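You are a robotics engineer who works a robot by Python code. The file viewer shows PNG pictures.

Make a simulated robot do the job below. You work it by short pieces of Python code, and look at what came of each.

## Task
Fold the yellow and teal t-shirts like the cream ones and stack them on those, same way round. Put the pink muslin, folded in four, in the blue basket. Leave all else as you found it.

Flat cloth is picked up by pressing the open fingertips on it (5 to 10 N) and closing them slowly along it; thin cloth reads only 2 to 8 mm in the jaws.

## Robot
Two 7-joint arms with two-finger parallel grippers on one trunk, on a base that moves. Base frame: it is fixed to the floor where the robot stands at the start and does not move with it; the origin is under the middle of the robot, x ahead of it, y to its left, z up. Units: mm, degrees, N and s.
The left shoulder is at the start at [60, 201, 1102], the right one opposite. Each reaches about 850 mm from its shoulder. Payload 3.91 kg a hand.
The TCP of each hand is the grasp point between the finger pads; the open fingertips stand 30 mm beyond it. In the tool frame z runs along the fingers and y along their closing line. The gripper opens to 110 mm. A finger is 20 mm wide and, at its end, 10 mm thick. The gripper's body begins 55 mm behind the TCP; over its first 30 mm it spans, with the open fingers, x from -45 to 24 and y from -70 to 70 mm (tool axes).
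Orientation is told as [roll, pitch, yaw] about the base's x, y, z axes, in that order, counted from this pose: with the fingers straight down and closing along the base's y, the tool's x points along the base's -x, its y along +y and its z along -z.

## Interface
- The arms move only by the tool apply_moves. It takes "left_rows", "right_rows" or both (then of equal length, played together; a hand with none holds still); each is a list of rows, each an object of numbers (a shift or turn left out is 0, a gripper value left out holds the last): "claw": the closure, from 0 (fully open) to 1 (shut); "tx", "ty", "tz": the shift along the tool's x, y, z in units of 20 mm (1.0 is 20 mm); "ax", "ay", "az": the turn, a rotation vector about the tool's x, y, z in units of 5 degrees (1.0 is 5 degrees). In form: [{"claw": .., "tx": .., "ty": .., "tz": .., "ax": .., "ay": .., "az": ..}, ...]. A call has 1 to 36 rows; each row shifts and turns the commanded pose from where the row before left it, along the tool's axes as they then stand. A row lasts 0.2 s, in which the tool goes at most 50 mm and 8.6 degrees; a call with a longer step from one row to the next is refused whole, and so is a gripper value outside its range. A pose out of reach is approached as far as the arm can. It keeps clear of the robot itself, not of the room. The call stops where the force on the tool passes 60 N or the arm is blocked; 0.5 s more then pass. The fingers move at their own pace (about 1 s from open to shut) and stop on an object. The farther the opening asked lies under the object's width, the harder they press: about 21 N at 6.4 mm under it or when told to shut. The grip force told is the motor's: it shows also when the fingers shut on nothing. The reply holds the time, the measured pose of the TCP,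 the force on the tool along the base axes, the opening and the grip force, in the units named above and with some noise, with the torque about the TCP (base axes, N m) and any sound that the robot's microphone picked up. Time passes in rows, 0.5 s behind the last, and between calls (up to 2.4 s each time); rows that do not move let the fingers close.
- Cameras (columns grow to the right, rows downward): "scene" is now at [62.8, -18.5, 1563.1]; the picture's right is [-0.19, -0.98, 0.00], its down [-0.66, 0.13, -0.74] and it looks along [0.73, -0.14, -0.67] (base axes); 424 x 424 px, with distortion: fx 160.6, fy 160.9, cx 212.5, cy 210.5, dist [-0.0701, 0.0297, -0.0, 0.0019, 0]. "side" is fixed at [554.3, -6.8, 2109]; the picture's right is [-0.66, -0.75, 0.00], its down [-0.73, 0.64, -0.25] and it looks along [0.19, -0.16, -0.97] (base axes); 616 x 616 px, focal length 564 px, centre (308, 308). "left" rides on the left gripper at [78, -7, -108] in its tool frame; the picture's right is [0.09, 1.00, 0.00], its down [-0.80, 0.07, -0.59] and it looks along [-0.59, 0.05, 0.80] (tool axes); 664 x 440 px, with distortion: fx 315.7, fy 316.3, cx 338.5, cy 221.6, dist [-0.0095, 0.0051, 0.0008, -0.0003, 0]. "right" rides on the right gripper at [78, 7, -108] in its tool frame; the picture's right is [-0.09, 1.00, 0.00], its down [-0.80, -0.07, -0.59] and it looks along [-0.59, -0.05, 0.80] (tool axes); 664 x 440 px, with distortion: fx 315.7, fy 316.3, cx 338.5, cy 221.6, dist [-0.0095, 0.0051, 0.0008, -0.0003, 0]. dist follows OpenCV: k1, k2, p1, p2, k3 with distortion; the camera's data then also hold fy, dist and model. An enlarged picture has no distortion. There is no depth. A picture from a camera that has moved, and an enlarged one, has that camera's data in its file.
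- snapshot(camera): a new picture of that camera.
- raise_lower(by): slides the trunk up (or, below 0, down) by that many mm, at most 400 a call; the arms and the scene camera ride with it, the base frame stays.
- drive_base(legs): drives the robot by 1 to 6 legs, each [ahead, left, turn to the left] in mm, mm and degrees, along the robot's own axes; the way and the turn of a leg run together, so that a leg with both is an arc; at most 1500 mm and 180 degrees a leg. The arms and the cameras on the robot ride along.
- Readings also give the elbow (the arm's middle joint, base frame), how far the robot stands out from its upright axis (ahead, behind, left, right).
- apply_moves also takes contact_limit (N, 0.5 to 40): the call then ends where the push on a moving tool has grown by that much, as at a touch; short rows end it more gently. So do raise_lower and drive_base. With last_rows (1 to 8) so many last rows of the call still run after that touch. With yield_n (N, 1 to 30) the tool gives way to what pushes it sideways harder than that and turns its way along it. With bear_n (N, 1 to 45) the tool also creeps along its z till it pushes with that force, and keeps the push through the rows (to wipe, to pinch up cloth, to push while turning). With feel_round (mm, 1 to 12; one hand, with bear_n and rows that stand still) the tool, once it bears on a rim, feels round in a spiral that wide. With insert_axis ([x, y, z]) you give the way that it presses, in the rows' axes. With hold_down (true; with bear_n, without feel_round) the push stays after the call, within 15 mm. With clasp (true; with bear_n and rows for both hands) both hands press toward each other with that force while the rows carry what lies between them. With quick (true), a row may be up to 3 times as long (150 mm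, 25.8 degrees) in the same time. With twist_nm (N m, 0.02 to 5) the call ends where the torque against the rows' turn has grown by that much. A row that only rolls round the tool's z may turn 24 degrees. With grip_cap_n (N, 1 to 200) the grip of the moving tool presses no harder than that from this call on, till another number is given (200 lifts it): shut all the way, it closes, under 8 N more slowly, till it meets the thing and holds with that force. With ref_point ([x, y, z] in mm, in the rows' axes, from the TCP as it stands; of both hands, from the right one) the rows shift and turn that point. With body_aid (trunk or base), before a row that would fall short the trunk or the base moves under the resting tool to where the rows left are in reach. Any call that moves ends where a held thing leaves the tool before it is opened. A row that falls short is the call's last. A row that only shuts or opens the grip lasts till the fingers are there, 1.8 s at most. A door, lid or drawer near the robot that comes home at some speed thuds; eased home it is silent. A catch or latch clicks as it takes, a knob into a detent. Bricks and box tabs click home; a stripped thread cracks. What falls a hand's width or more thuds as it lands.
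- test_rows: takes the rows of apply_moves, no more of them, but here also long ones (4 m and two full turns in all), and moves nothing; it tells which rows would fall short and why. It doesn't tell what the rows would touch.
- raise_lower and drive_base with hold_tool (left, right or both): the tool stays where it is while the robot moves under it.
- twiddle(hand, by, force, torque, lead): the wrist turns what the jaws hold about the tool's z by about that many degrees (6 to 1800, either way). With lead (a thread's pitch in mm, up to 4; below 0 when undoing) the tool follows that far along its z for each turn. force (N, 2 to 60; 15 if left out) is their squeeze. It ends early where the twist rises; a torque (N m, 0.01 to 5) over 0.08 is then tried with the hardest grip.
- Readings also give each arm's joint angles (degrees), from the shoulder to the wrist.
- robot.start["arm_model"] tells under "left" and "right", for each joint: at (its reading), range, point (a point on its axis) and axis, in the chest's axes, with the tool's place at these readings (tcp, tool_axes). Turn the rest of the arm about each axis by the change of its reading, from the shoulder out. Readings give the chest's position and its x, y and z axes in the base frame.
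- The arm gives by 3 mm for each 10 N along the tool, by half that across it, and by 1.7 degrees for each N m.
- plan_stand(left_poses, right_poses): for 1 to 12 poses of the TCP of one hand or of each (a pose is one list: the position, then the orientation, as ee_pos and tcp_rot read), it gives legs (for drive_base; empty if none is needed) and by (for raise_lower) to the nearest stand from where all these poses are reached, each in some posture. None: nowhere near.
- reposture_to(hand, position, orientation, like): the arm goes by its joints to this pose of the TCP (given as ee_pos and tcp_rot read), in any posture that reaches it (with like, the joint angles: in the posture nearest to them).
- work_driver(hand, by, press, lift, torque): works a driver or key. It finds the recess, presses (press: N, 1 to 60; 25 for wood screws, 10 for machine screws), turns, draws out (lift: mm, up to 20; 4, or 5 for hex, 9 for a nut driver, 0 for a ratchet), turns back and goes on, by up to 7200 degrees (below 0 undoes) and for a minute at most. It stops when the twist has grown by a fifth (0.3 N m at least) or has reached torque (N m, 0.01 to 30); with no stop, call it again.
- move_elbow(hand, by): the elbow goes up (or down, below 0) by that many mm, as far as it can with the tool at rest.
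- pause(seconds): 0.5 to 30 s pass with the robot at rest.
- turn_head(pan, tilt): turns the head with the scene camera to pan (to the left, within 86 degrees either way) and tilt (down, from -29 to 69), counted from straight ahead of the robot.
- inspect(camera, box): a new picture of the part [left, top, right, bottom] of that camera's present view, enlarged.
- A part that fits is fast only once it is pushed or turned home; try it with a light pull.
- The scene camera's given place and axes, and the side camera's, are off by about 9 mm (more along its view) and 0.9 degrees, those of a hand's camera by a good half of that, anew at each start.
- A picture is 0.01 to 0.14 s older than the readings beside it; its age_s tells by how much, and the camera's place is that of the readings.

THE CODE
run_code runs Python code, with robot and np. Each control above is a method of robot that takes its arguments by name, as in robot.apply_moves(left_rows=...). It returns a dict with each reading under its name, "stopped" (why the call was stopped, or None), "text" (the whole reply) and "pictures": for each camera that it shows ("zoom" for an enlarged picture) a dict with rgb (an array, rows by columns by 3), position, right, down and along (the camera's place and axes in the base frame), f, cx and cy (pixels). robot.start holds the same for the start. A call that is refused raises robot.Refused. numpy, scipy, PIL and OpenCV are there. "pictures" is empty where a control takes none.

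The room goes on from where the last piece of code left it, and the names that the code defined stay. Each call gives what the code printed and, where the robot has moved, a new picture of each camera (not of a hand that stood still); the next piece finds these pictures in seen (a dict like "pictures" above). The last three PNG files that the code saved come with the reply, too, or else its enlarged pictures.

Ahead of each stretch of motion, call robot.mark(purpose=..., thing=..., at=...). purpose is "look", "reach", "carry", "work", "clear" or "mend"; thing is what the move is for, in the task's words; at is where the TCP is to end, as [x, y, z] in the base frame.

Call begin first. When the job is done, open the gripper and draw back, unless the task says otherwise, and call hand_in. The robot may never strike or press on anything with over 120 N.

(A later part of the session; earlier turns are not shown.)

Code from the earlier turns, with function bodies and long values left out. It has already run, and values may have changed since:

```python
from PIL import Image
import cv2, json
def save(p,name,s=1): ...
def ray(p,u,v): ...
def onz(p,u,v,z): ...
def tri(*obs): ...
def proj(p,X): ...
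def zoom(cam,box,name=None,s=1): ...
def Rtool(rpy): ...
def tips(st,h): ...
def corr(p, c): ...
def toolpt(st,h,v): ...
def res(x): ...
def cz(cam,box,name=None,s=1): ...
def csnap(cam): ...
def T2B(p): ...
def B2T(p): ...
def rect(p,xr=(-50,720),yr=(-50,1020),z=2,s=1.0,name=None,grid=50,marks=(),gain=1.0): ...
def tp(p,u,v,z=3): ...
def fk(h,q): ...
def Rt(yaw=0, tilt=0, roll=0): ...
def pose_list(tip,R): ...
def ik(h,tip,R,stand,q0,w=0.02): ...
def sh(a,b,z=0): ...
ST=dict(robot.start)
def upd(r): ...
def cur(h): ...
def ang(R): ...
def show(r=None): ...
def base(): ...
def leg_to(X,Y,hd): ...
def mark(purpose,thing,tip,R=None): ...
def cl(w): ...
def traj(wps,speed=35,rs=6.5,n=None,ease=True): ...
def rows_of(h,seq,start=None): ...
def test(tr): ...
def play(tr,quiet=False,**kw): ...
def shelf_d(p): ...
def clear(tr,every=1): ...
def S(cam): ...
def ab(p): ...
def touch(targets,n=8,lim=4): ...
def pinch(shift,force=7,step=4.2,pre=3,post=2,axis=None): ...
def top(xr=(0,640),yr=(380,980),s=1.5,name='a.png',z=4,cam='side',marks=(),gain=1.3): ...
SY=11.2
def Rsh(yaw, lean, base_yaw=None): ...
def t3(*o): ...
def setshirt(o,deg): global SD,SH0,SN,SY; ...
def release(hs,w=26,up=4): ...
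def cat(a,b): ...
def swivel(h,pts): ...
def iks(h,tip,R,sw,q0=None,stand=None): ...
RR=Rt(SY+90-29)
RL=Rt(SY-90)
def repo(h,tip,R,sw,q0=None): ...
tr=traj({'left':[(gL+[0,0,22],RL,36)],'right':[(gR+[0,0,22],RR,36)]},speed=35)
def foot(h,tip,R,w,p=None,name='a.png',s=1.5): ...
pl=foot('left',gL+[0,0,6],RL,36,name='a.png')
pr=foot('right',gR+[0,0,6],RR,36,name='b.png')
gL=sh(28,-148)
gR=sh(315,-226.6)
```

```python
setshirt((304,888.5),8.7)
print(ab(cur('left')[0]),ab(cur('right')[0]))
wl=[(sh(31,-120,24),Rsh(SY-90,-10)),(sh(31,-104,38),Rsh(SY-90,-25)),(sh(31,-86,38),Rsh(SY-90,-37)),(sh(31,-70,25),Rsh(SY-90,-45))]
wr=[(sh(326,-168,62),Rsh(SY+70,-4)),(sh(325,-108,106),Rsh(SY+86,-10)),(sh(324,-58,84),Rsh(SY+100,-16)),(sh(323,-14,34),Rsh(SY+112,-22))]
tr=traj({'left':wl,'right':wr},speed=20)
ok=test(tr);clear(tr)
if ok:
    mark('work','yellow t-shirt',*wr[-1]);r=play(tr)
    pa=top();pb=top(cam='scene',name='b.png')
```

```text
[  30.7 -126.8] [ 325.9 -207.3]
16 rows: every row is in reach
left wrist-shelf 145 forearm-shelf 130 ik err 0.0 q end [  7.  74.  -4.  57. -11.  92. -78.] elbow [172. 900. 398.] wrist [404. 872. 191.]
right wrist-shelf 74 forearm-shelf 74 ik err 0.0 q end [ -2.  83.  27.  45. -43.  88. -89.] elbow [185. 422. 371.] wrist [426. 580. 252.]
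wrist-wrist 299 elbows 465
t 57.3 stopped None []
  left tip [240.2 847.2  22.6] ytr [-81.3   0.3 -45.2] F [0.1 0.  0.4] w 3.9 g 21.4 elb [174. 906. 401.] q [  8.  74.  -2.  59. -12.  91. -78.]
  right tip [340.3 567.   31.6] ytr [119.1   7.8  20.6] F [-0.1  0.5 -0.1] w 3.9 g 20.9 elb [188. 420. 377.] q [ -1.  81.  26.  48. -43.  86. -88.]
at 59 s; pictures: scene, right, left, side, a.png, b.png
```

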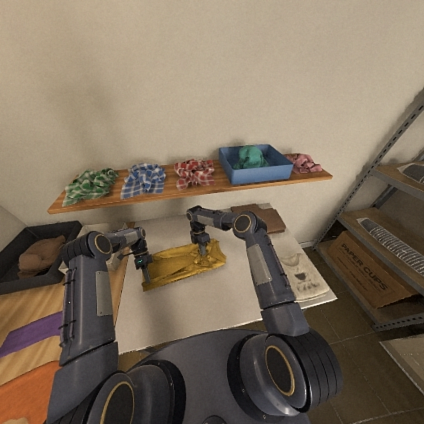

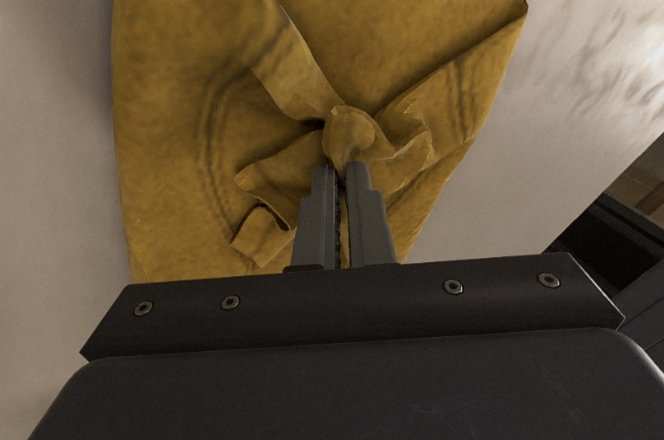

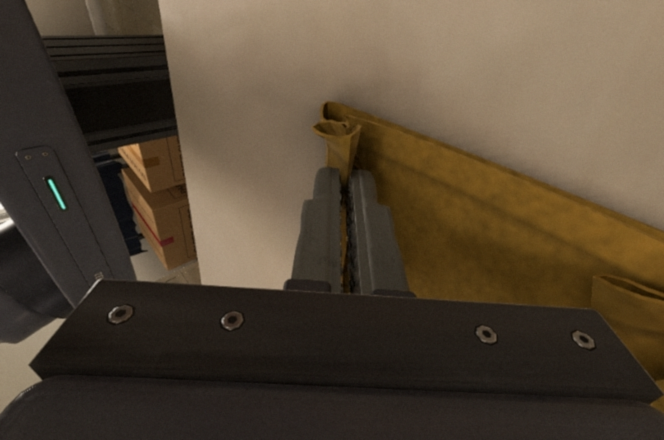

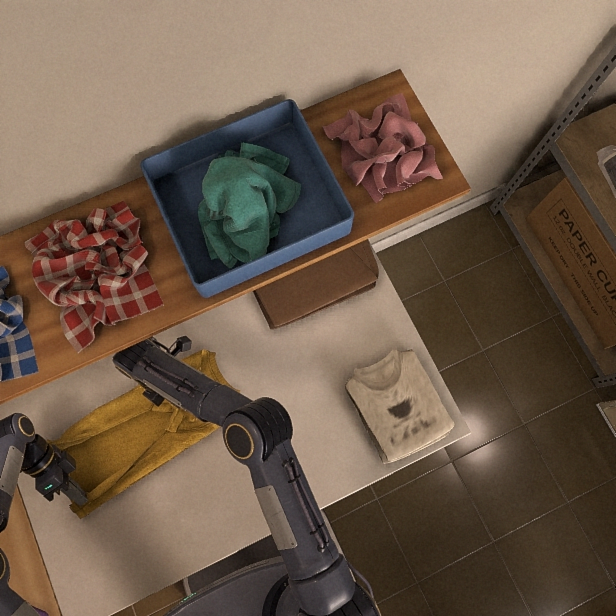

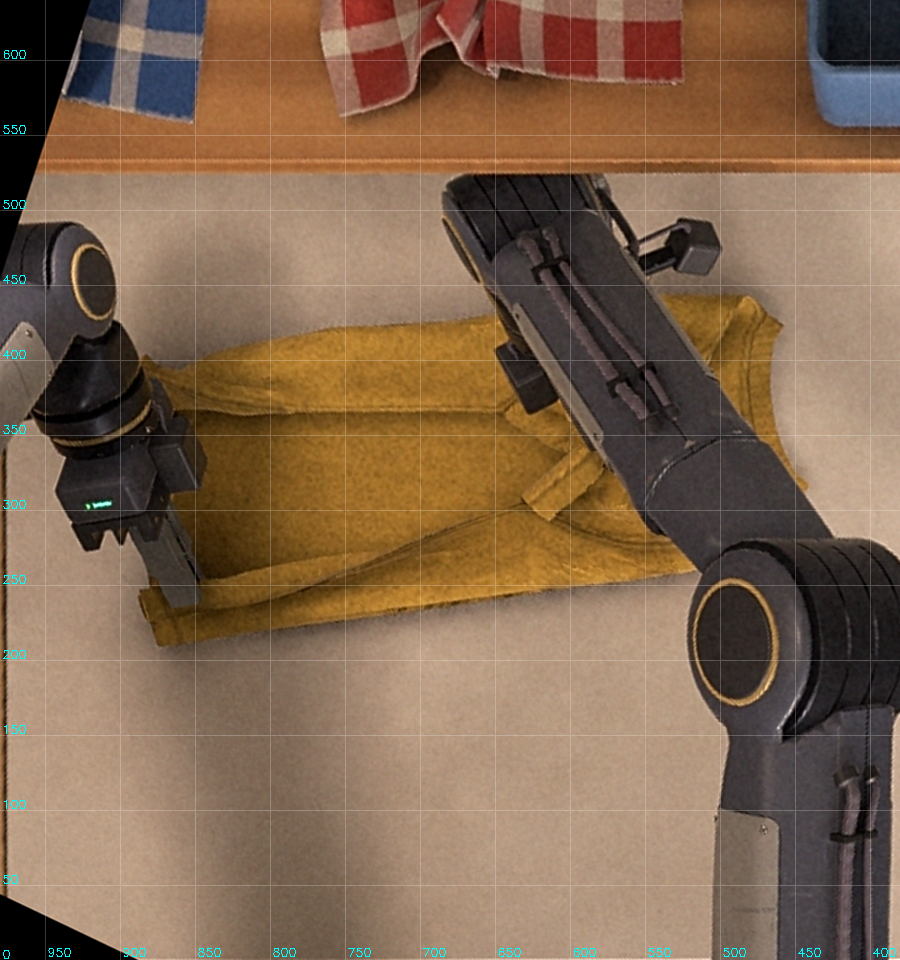

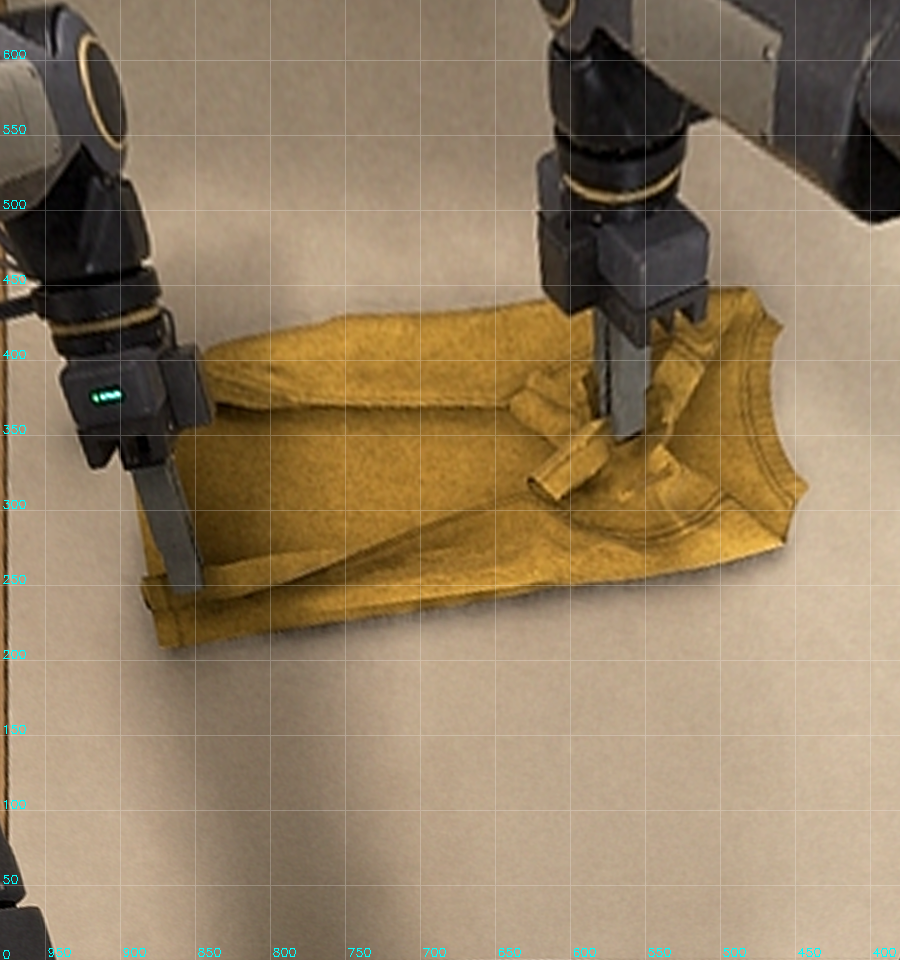

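```python
zoom('left',[270,70,420,200],'c.png',1.2)
wl=[(sh(31,-60,24),Rsh(SY-90,-45))]
wr=[(sh(323,4,30),Rsh(SY+112,-22))]
tr=traj({'left':wl,'right':wr},speed=8,ease=False)
mark('work','yellow t-shirt',*wr[-1]);r=play(tr)
pl,Rl=cur('left');pr,Rr2=cur('right')
t1=release(['left','right'],22,6)
t2=traj({'left':[(pl-Rl[:,2]*30+[0,0,18],Rl,22),(np.array([230,760,120.]),Rsh(SY-60,-5),36)],'right':[(pr-Rr2[:,2]*15+[-12,0,14],Rsh(SY+112,-12),22),(np.array([290,440,100.]),Rsh(SY+110,8),36)]},speed=30,rs=7.5)
t2={h:s[1:] for h,s in t2.items()}
tr=cat(t1,t2)
ok=test(tr);clear(tr)
```

```text
t 60.6 stopped None []
  left tip [249.5 849.   24.2] ytr [-81.3  -0.2 -45. ] F [0.1 0.1 0.1] w 3.9 g 21.3 elb [176. 902. 396.] q [  7.  75.  -2.  56. -12.  93. -78.]
  right tip [356.8 569.7  30.2] ytr [119.3   8.1  20.5] F [-0.1  0.3  0. ] w 3.9 g 21.4 elb [190. 434. 362.] q [ -3.  85.  26.  40. -42.  90. -92.]
14 rows: every row is in reach
left wrist-shelf 69 forearm-shelf 69 ik err 0.0 q end [-19.  42. -12. 102. -14.  46. -30.] elbow [ 62. 848. 588.] wrist [250. 763. 354.]
right wrist-shelf 71 forearm-shelf 71 ik err 0.0 q end [ 17.  44.  24. 102. -57.  43. -75.] elbow [ 74. 281. 532.] wrist [258. 435. 333.]
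wrist-wrist 298 elbows 459
at 61 s; pictures: scene, right, left, side, c.png
```

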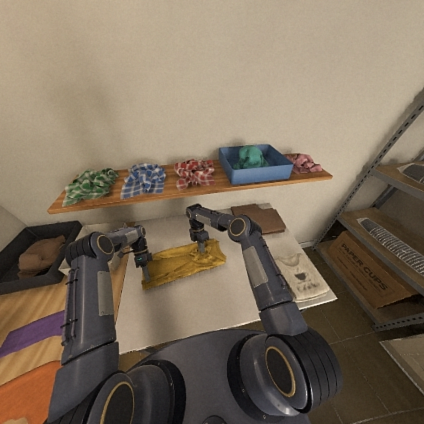

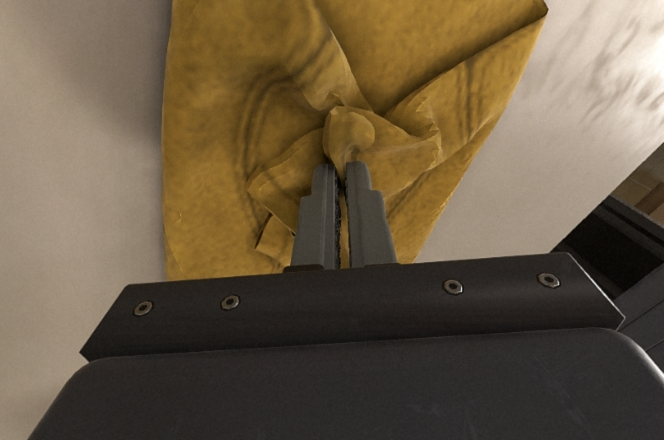

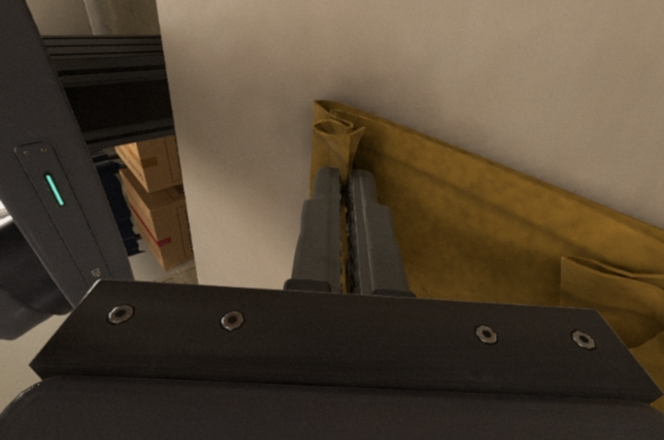

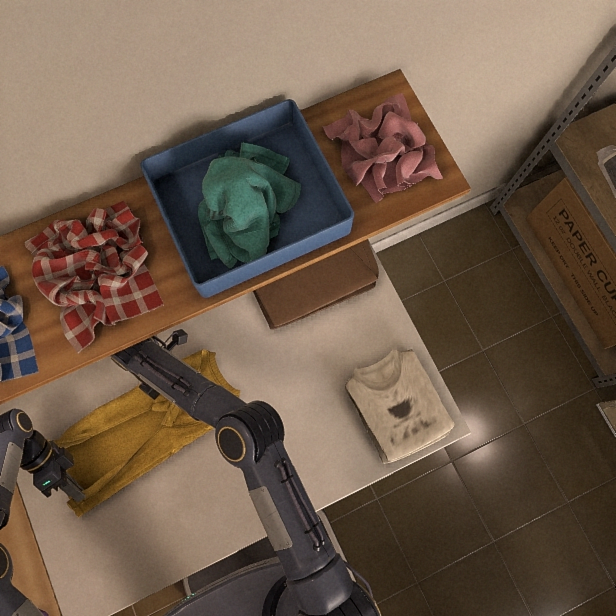

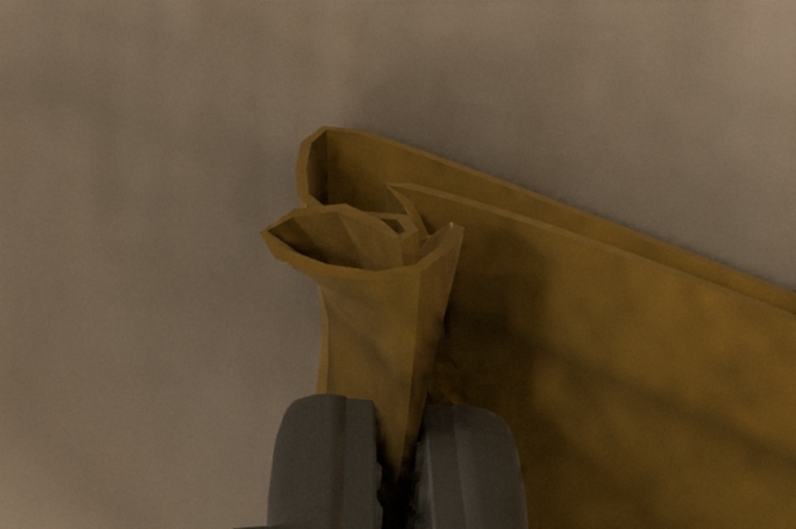

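```python
t1=release(['left','right'],22,5)
t2=traj({'left':[(pl+[8,0,24],Rsh(SY-88,-32),22),(np.array([235,760,85.]),Rsh(SY-55,5),36)],'right':[(pr+[0,0,16],Rsh(SY+114,-3),22),(np.array([385,480,62.]),Rsh(SY+150,22),36)]},speed=30,rs=7.5)
t2={h:s[1:] for h,s in t2.items()}
t1['right']=[(p,Rsh(SY+112,-22+3*i),w) for i,(p,R,w) in enumerate(t1['right'])]
t2['right'][0]=(t2['right'][0][0]+[0,0,6],Rsh(SY+113,-9),22)
tr=cat(t1,t2)
print([ (s[0].round(),ang(s[1]).round()) for s in tr['right'][:8]])
ok=test(tr);clear(tr)
for stand in ((-210,690,0,326),(-215,660,8,326)):
  for h,seq in (('right',[(sh(387,70,8),Rsh(SY+180,25)),(sh(200,70,120),Rsh(SY+180,25)),(sh(10,70,30),Rsh(SY+180,25))]),('left',[(sh(387,-78,8),Rsh(SY,35)),(sh(200,-78,120),Rsh(SY,35)),(sh(10,-78,30),Rsh(SY,35))])):
    q=None
    for tip,R in seq:
        q,e,pts=iks(h,tip,R,25,q,stand);print(h,tip.round(),q.round(),round(e,1),'elbow',pts[3].round(),'wrist',pts[5].round())
```

```text
[(array([357., 570.,  30.]), array([119.,   8.,  21.])), (array([357., 570.,  33.]), array([120.,   7.,  18.])), (array([357., 570.,  35.]), array([120.,   6.,  15.])), (array([359., 570.,  41.]), array([120.,   5.,  12.])), (array([357., 570.,  43.]), array([121.,   4.,   8.])), (array([357., 570.,  43.]), array([122.,   3.,   8.])), (array([357., 570.,  47.]), array([124.,   1.,   2.])), (array([358., 567.,  50.]), array([129.,  -2.,  -0.]))]
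15 rows: every row is in reach
left wrist-shelf 111 forearm-shelf 109 ik err 0.0 q end [-27.  45. -21. 110. -15.  27. -22.] elbow [ 63. 810. 587.] wrist [215. 757. 319.]
right wrist-shelf 89 forearm-shelf 84 ik err 0.0 q end [ 12.  56.  22.  92. -77.  33. -99.] elbow [123. 307. 483.] wrist [298. 467. 280.]
wrist-wrist 297 elbows 460
right [432. 517.   8.] [   6.   64.    5.   81.  -63.   19. -140.] 0.0 elbow [151. 408. 456.] wrist [334. 502. 221.]
right [403. 701. 120.] [ -18.   59.    8.   80.  -57.   35. -126.] 0.0 elbow [125. 512. 519.] wrist [305. 686. 333.]
right [375. 889.  30.] [ -34.   86.    9.   53.  -57.   43. -115.] 0.0 elbow [128. 658. 413.] wrist [277. 874. 243.]
left [285. 494.   8.] [-43.  87.  10.  70. -83.  51. 117.] 0.0 elbow [ 97. 684. 424.] wrist [152. 474. 200.]
left [257. 679. 120.] [-29.  53.  11. 113. -96.  47. 126.] 0.0 elbow [ 85. 841. 563.] wrist [124. 659. 312.]
left [228. 867.  30.] [   2.   54.    4.  131. -147.   48.  150.] 0.0 elbow [123. 968. 509.] wrist [ 95. 846. 222.]
right [432. 517.   8.] [  12.   60.    5.   86.  -75.   18. -126.] 0.0 elbow [171. 396. 465.] wrist [334. 502. 221.]
right [403. 701. 120.] [ -13.   56.    7.   83.  -60.   35. -120.] 0.0 elbow [142. 503. 525.] wrist [305. 686. 333.]
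right [375. 889.  30.] [ -29.   84.    8.   54.  -58.   44. -111.] 0.0 elbow [142. 651. 415.] wrist [277. 874. 243.]
left [285. 494.   8.] [-46.  88.  11.  70. -84.  49. 114.] 0.0 elbow [ 79. 680. 423.] wrist [152. 474. 200.]
left [257. 679. 120.] [-30.  54.  12. 110. -97.  44. 121.] 0.0 elbow [ 59. 838. 559.] wrist [124. 659. 312.]
left [228. 867.  30.] [  -1.   55.    4.  125. -147.   42.  144.] 0.0 elbow [ 81. 969. 509.] wrist [ 95. 846. 222.]
at 61 s; pictures: scene, side
```

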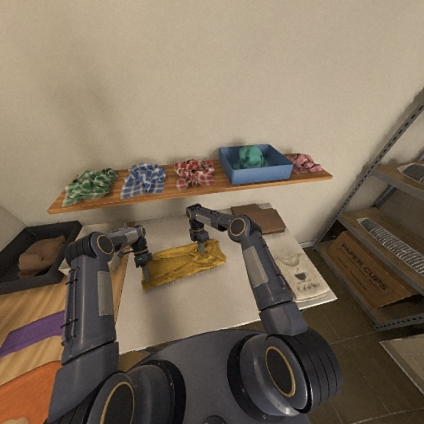

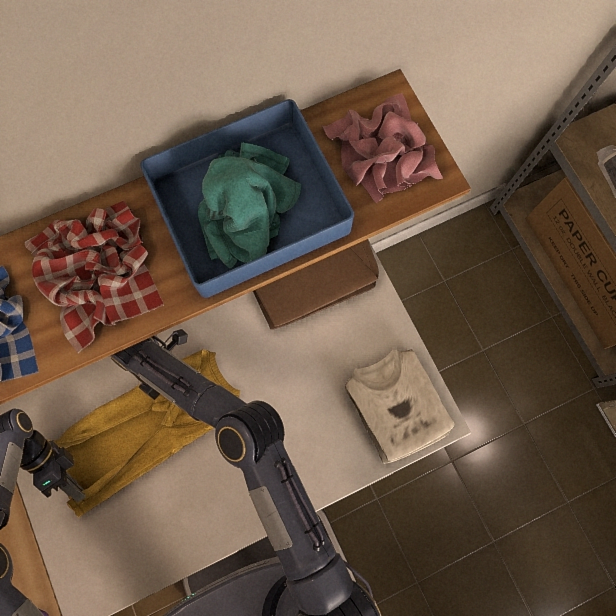

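```python
def traj_from(start,wps,**kw):
    global cur
    c0_=cur
    try:
        cur=lambda h:(np.array(start[h][0],float),start[h][1]) if h in start else c0_(h)
        return traj(wps,**kw)
    finally: cur=c0_
def then(tr,wps,**kw): return cat(tr,traj_from({h:s[-1] for h,s in tr.items()},wps,**kw))
t1={'left':[(pl,Rl,11),(pl+[0,0,3],Rl,22),(pl+[0,0,6],Rl,22)],'right':[(pr,Rr2,11),(pr+[0,0,1],Rr2,22),(pr+[0,0,4],Rsh(SY+112,-19),22)]}
tr=then(t1,{'left':[(pl+[10,0,28],Rsh(SY-88,-32),22),(np.array([235,740,95.]),Rsh(SY-45,12),36)],'right':[(pr+[0,0,24],Rsh(SY+114,3),22),(np.array([395,440,70.]),Rsh(SY+160,25),36)]},speed=32,rs=7.8)
ok=test(tr);clear(tr)
if ok:
    mark('clear','yellow t-shirt',[395,440,70]);r=play(tr)
    pa=top(xr=(150,520),yr=(400,950),s=1.8,z=10);pb=top(xr=(150,520),yr=(400,950),s=1.8,z=10,cam='scene',name='b.png')
```

```text
16 rows: every row is in reach
left wrist-shelf 107 forearm-shelf 105 ik err 0.0 q end [-39.  47. -30. 115. -10.  18. -10.] elbow [ 40. 766. 598.] wrist [187. 733. 325.]
right wrist-shelf 89 forearm-shelf 84 ik err 0.0 q end [  18.   54.   22.   93.  -79.   29. -112.] elbow [109. 282. 487.] wrist [297. 425. 283.]
wrist-wrist 297 elbows 460
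t 65.5 stopped None []
  left tip [234.9 739.4  94.9] ytr [-37.    8.3   8.5] F [ 0.  -0.1  0. ] w 35.9 g 0.1 elb [ 42. 771. 601.] q [-39.  46. -28. 116. -14.  18.  -7.]
  right tip [395.  440.1  69.9] ytr [166.8 -23.3  -9.1] F [ 0.4  0.2 -0.3] w 35.9 g 0.0 elb [110. 280. 490.] q [  18.   53.   23.   94.  -80.   29. -110.]
at 66 s; pictures: scene, right, left, side, a.png, b.png
```

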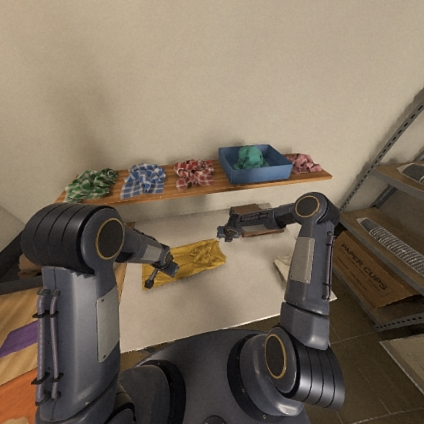

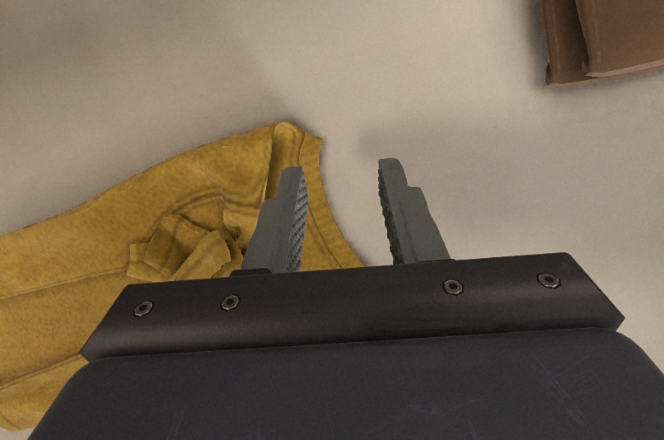

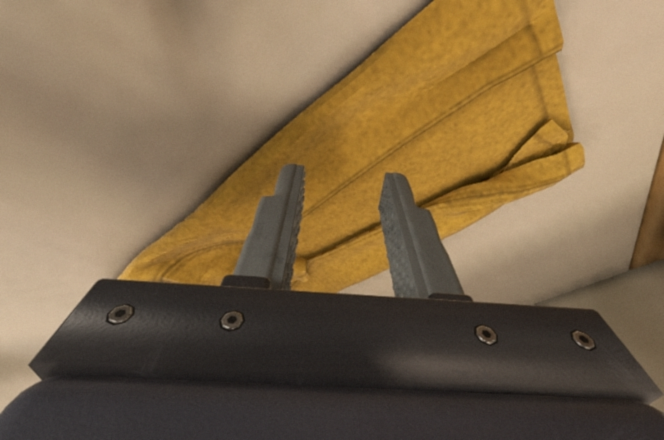

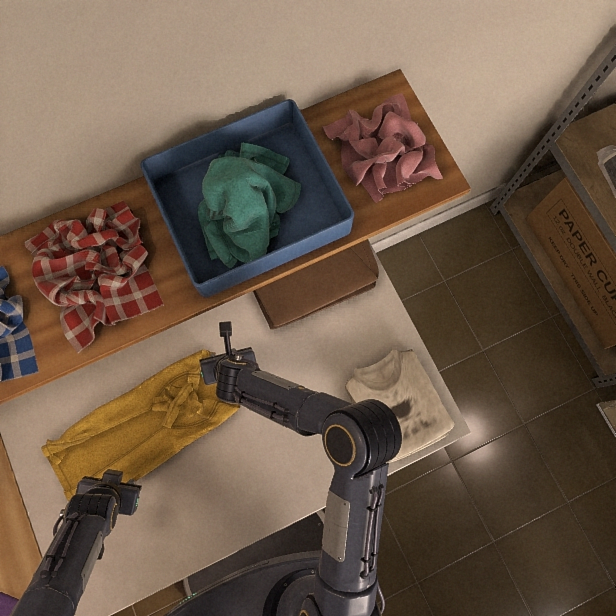

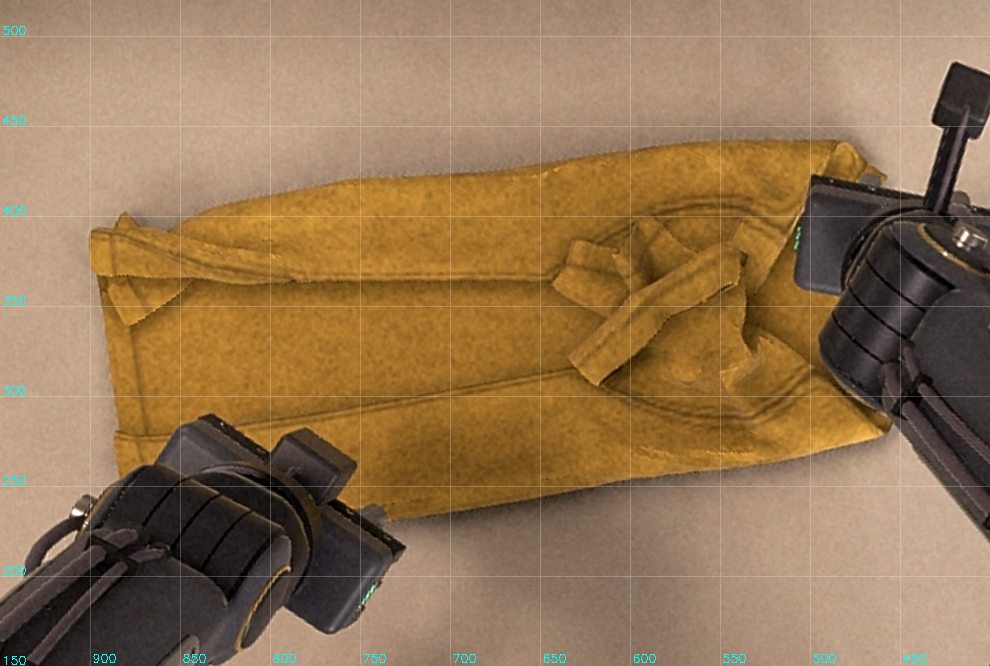

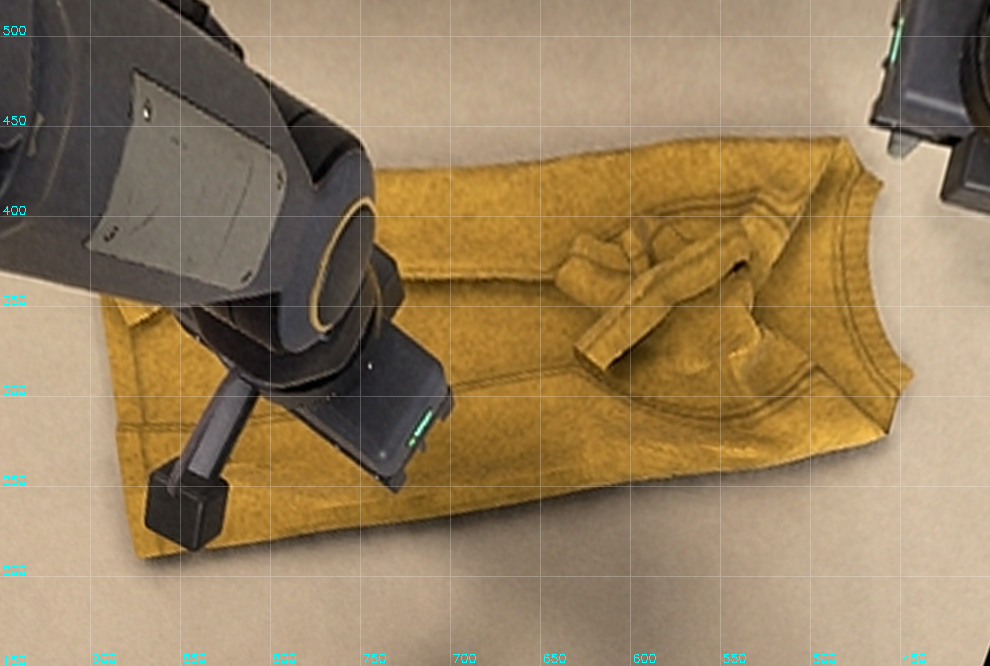

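```python
gR=np.array([429,521,0.]);RR=Rsh(SY+180,25);gL=np.array([295,492,0.]);RL=Rsh(SY,35)
tr=traj({'left':[(np.array([255,600,85.]),Rsh(SY-15,28),36),(gL+[0,0,36],RL,36)],'right':[(np.array([415,490,62.]),Rsh(SY+172,25),36),(gR+[0,0,36],RR,36)]},speed=35)
ok=test(tr);clear(tr)
# test the fold itself
fl=[(sh(390,-68,12),RL),(sh(330,-68,75),RL),(sh(200,-68,140),RL),(sh(80,-68,95),RL),(sh(15,-68,36),RL)]
fr=[(sh(382,68,12),RR),(sh(325,68,70),Rsh(SY+180,28)),(sh(200,68,135),Rsh(SY+180,30)),(sh(80,68,95),Rsh(SY+180,30)),(sh(15,68,36),Rsh(SY+180,28))]
t3_=then(tr,{'left':fl,'right':fr},speed=40);test(t3_);clear(t3_)
if ok:
    mark('reach','yellow t-shirt',gR+[0,0,12],RR);r=play(tr)
    pl=foot('left',gL+[0,0,12],RL,36,name='a.png');pr=foot('right',gR+[0,0,12],RR,36,name='b.png')
```

```text
11 rows: every row is in reach
left wrist-shelf 237 forearm-shelf 237 ik err 0.0 q end [-76.  91. -48.  83.  21.  20.  53.] elbow [-69. 521. 433.] wrist [162. 472. 228.]
right wrist-shelf 132 forearm-shelf 132 ik err 0.0 q end [   9.   66.   23.   81.  -82.   34. -125.] elbow [154. 335. 441.] wrist [331. 506. 249.]
wrist-wrist 172 elbows 290
25 rows: every row is in reach
left wrist-shelf 237 forearm-shelf 237 ik err 0.0 q end [-29.  62. -43. 130. -11. -37.  29.] elbow [110. 751. 527.] wrist [106. 843. 228.]
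right wrist-shelf 126 forearm-shelf 126 ik err 0.0 q end [ -33.   95.   29.   41.  -79.   54. -112.] elbow [133. 610. 360.] wrist [265. 867. 244.]
wrist-wrist 154 elbows 219
t 68.9 stopped None []
  left tip [295.3 492.4  36.6] ytr [ 8.8 35.3 -0.1] F [ 0.2 -0.  -0.2] w 35.9 g 0.0 elb [-71. 521. 435.] q [-77.  91. -48.  85.  22.  19.  53.]
  right tip [429.  520.8  36.2] ytr [-171.5  -24.9   -0.1] F [ 0.4  0.1 -0.2] w 35.9 g 0.0 elb [156. 337. 447.] q [   9.   65.   22.   83.  -83.   33. -124.]
at 69 s; pictures: scene, right, left, side, a.png, b.png
```

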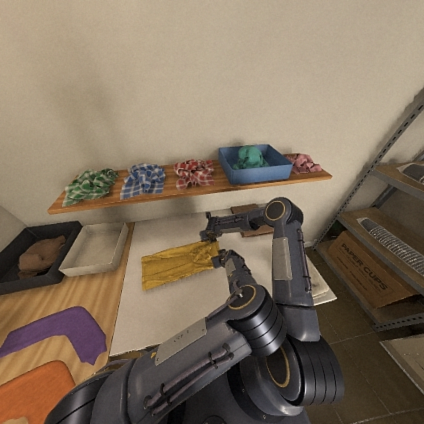

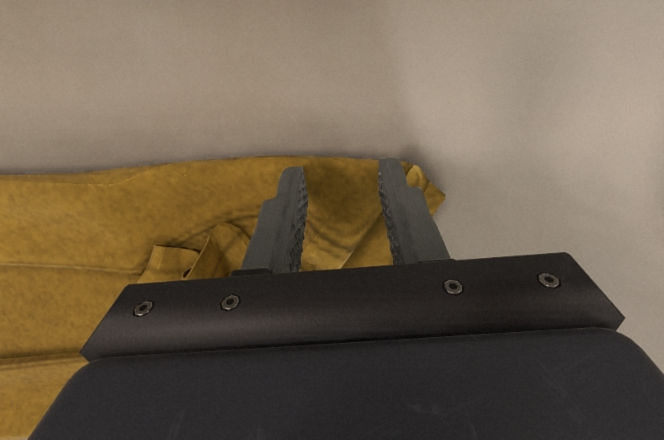

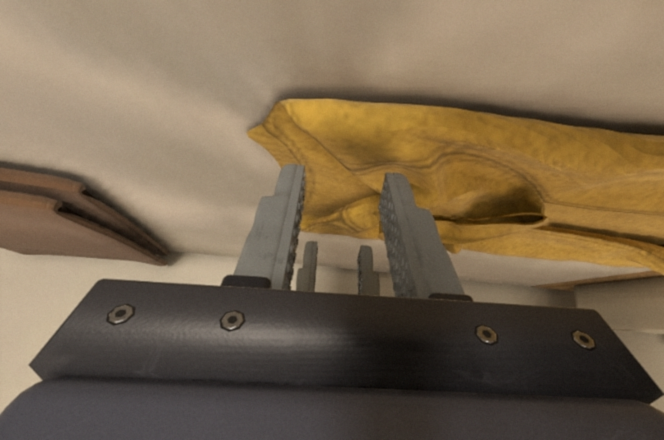

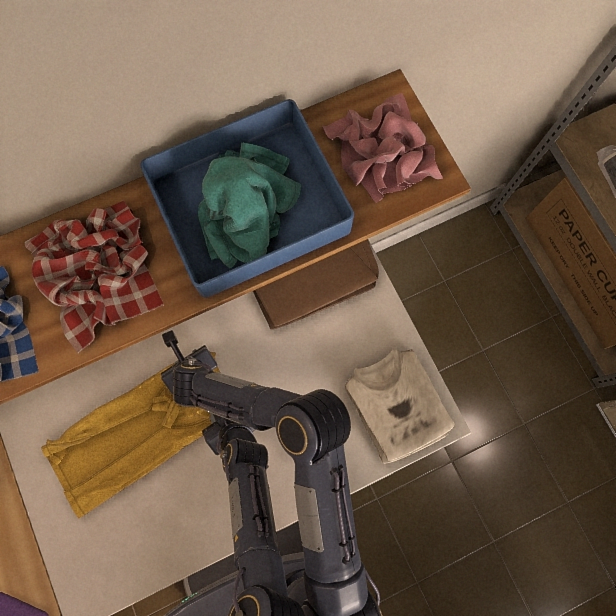

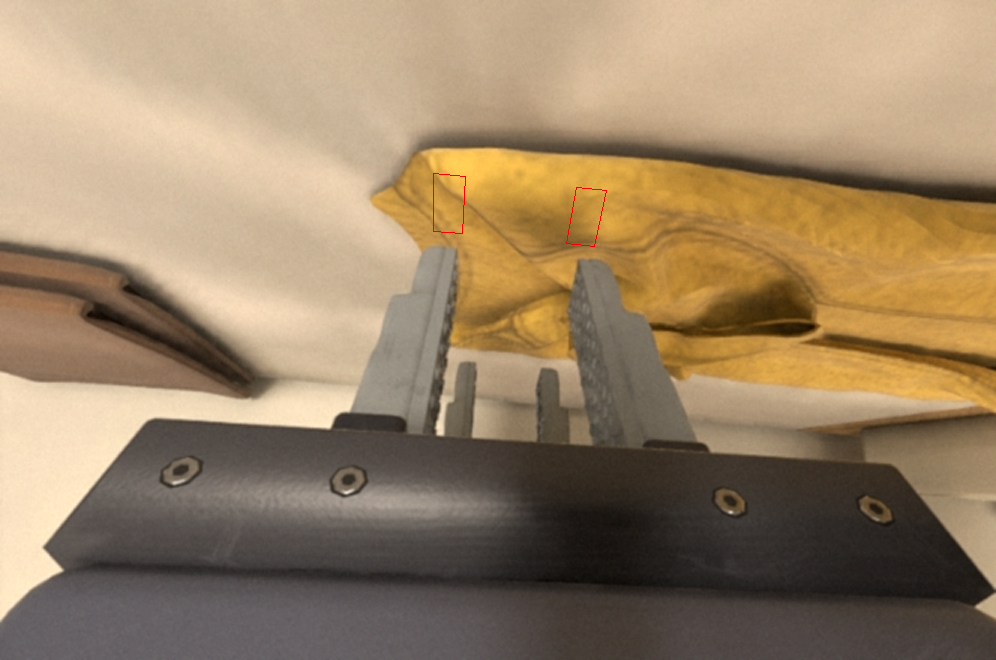

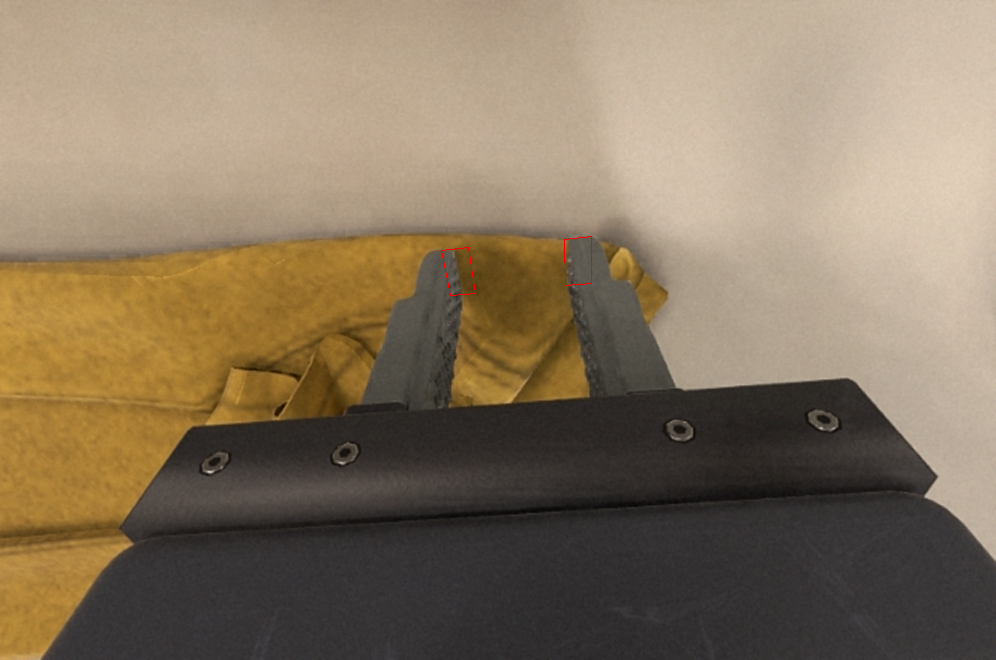

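```python
def pinch(shift,force=7,step=4.2,pre=3,post=2,axis=True):
    rw={};n=int(np.ceil(max(ST[h+'_grip_width'] for h in shift)/step))
    for h,f in shift.items():
        w0=ST[h+'_grip_width'];ws=list(np.linspace(w0,0,n+1)[1:]);rows=[{} for _ in range(pre)]
        d=f*(w0-4)/2/n/20
        rows+=[{'claw':cl(w)} for w in ws]+[{'claw':1.0} for _ in range(post)]
        for i in range(n): rows[pre+i+1]['ty']=float(d)
        rw[h+'_rows']=[x if x else {'tx':0.0} for x in rows]
    kw={};axs=[cur(h)[1].T@np.array([0,0,-1.]) for h in shift];ax=np.mean(axs,0);ax/=np.linalg.norm(ax)
    if axis and ax[2]<.985: kw['insert_axis']=[float(round(v,3)) for v in ax]
    r=upd(robot.apply_moves(**rw,bear_n=force,**kw));show(r);return r
gL=np.array([292,496,0.]);gR=np.array([431,521,0.])
mark('reach','yellow t-shirt',gR+[0,0,14],RR)
r=touch({'left':(gL+[0,0,9],RL),'right':(gR+[0,0,8],RR)},n=7)
```

```text
t 71.0 stopped stopped in row 7 (left hand): the force on the tool changed by as much as was asked; the commanded pose now lies on the row's line, as far along as the tool got []
  left tip [291.5 495.9  13.5] ytr [ 8.5 34.8  0.3] F [ 0.6 -0.5  1.9] w 35.9 g 0.0 elb [-67. 516. 421.] q [-76.  93. -47.  84.  22.  17.  54.]
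  right tip [431.4 521.5  12.8] ytr [-171.   -25.3    0.1] F [ 0.2 -0.5  1.8] w 35.9 g 0.0 elb [163. 341. 430.] q [   9.   68.   21.   81.  -86.   32. -122.]
at 71 s; pictures: scene, right, left, side
```

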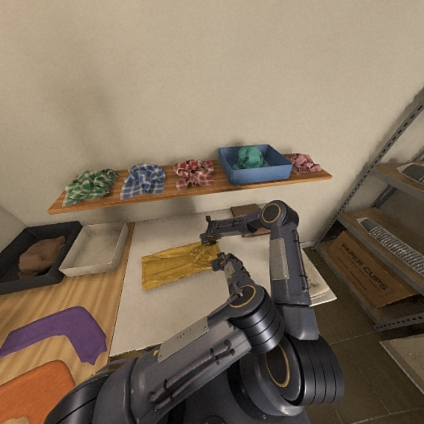

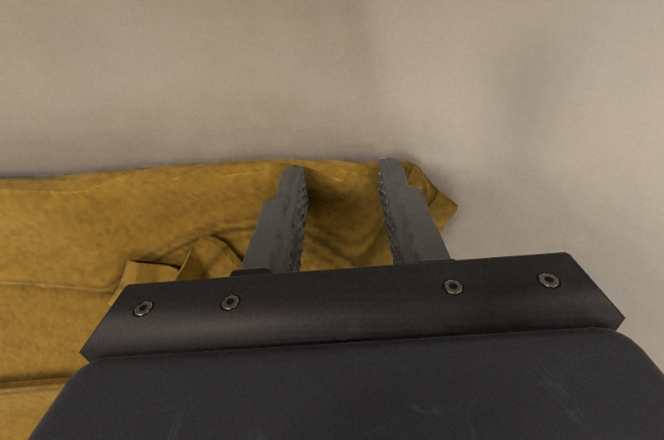

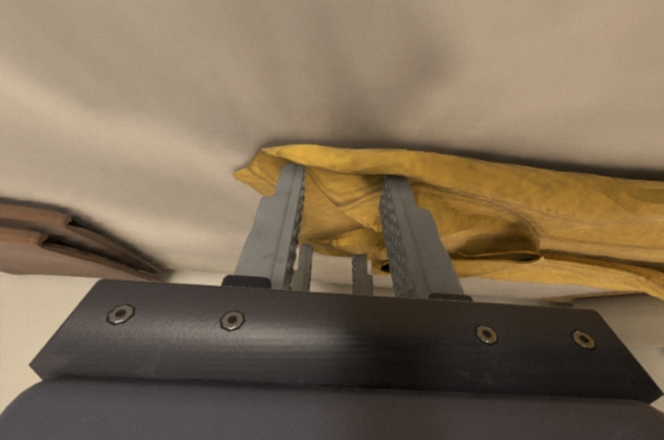

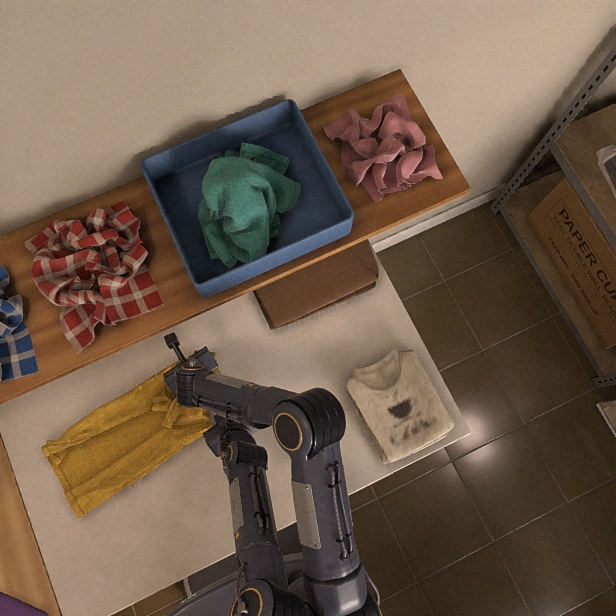

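```python
mark('work','yellow t-shirt',gR+[0,0,13],RR)
r=pinch({'left':1,'right':-1},force=8,pre=3)
zoom('left',[200,100,500,260],'a.png',1.4);zoom('right',[220,100,520,280],'b.png',1.4)
```

```text
t 74.6 stopped None []
  left tip [292.9 509.9  12.8] ytr [ 8.4 35.1 -0.2] F [-0.4 -2.7 10.2] w 2.7 g 5.9 elb [-60. 520. 427.] q [-75.  92. -46.  87.  22.  14.  52.]
  right tip [431.  536.2  11.9] ytr [-171.2  -25.2    0. ] F [ 0.4 -2.6  8.5] w 5.1 g 5.9 elb [168. 351. 428.] q [   7.   69.   21.   80.  -86.   32. -120.]
at 75 s; pictures: scene, right, left, side, a.png, b.png
```

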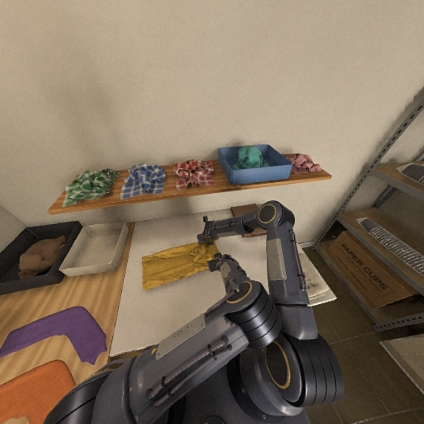

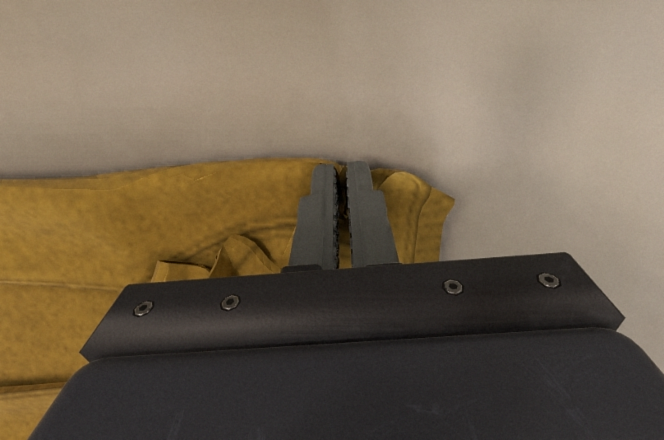

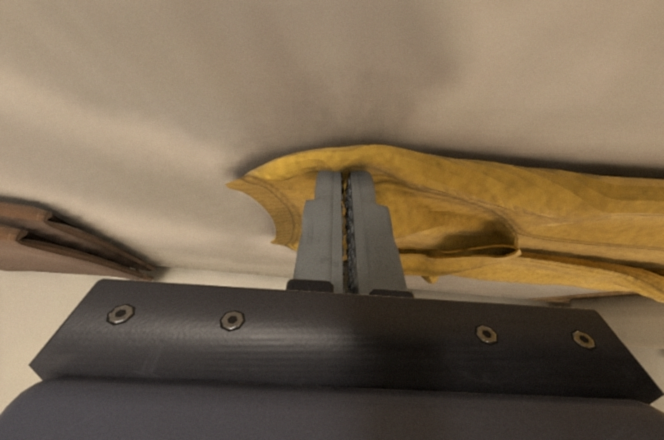

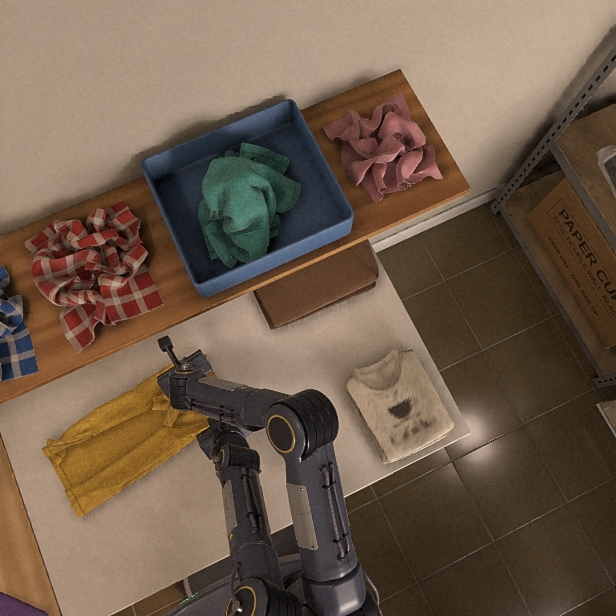

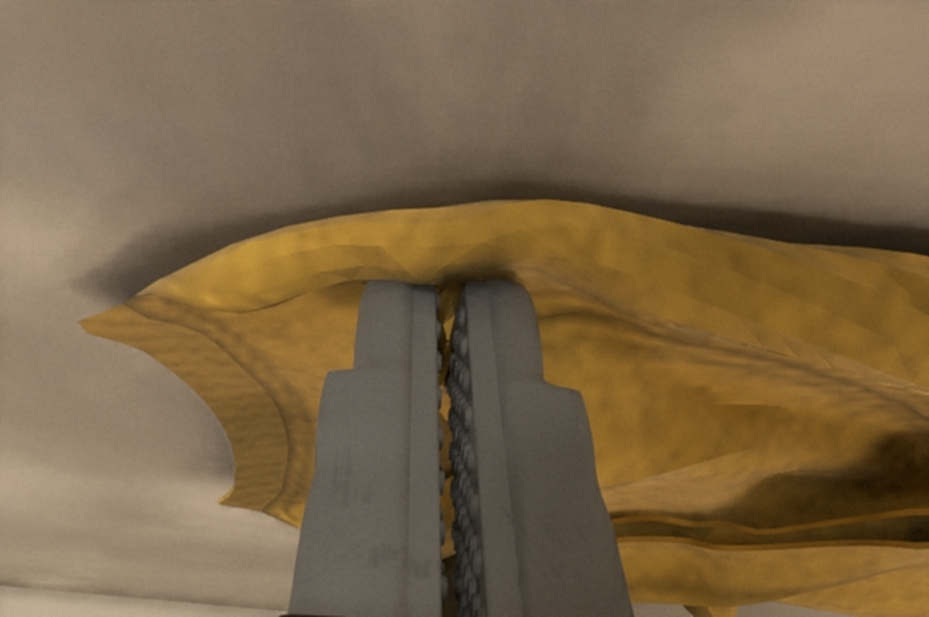

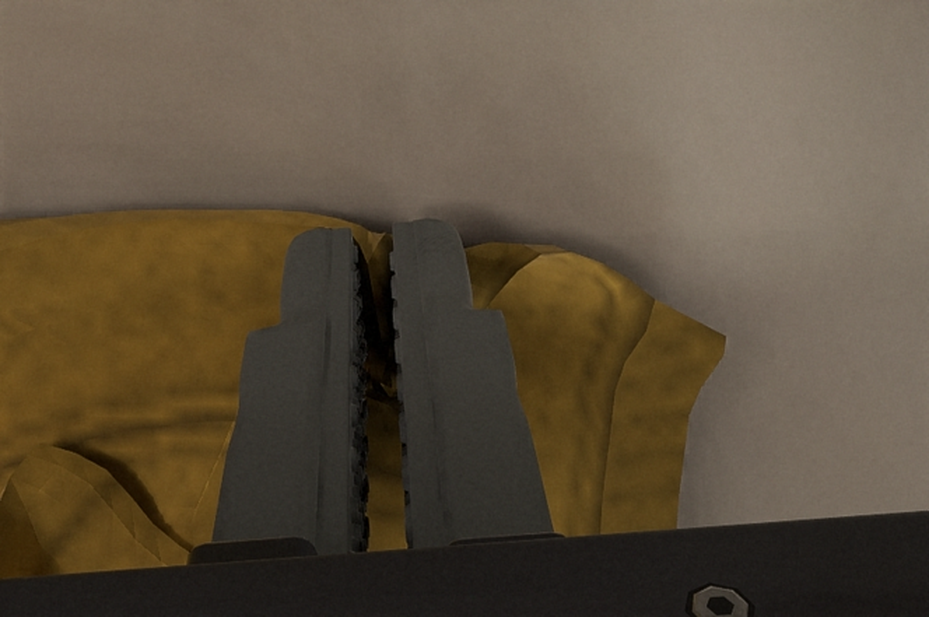

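```python
r=upd(robot.pause(seconds=0.5));show(r)
zoom('left',[270,130,420,230],'a.png',1.4);zoom('right',[270,130,420,230],'b.png',1.4)
```

```text
t 75.1 stopped None []
  left tip [292.9 509.9  12.8] ytr [ 8.4 35.1 -0.2] F [-0.4 -2.7 10.3] w 2.7 g 6.3 elb [-60. 520. 427.] q [-75.  92. -46.  87.  22.  14.  52.]
  right tip [431.  536.2  11.9] ytr [-171.1  -25.2    0. ] F [ 0.4 -2.9  8.6] w 5.1 g 6.3 elb [168. 351. 428.] q [   7.   69.   21.   80.  -86.   32. -120.]
at 75 s; pictures: scene, side, a.png, b.png
```

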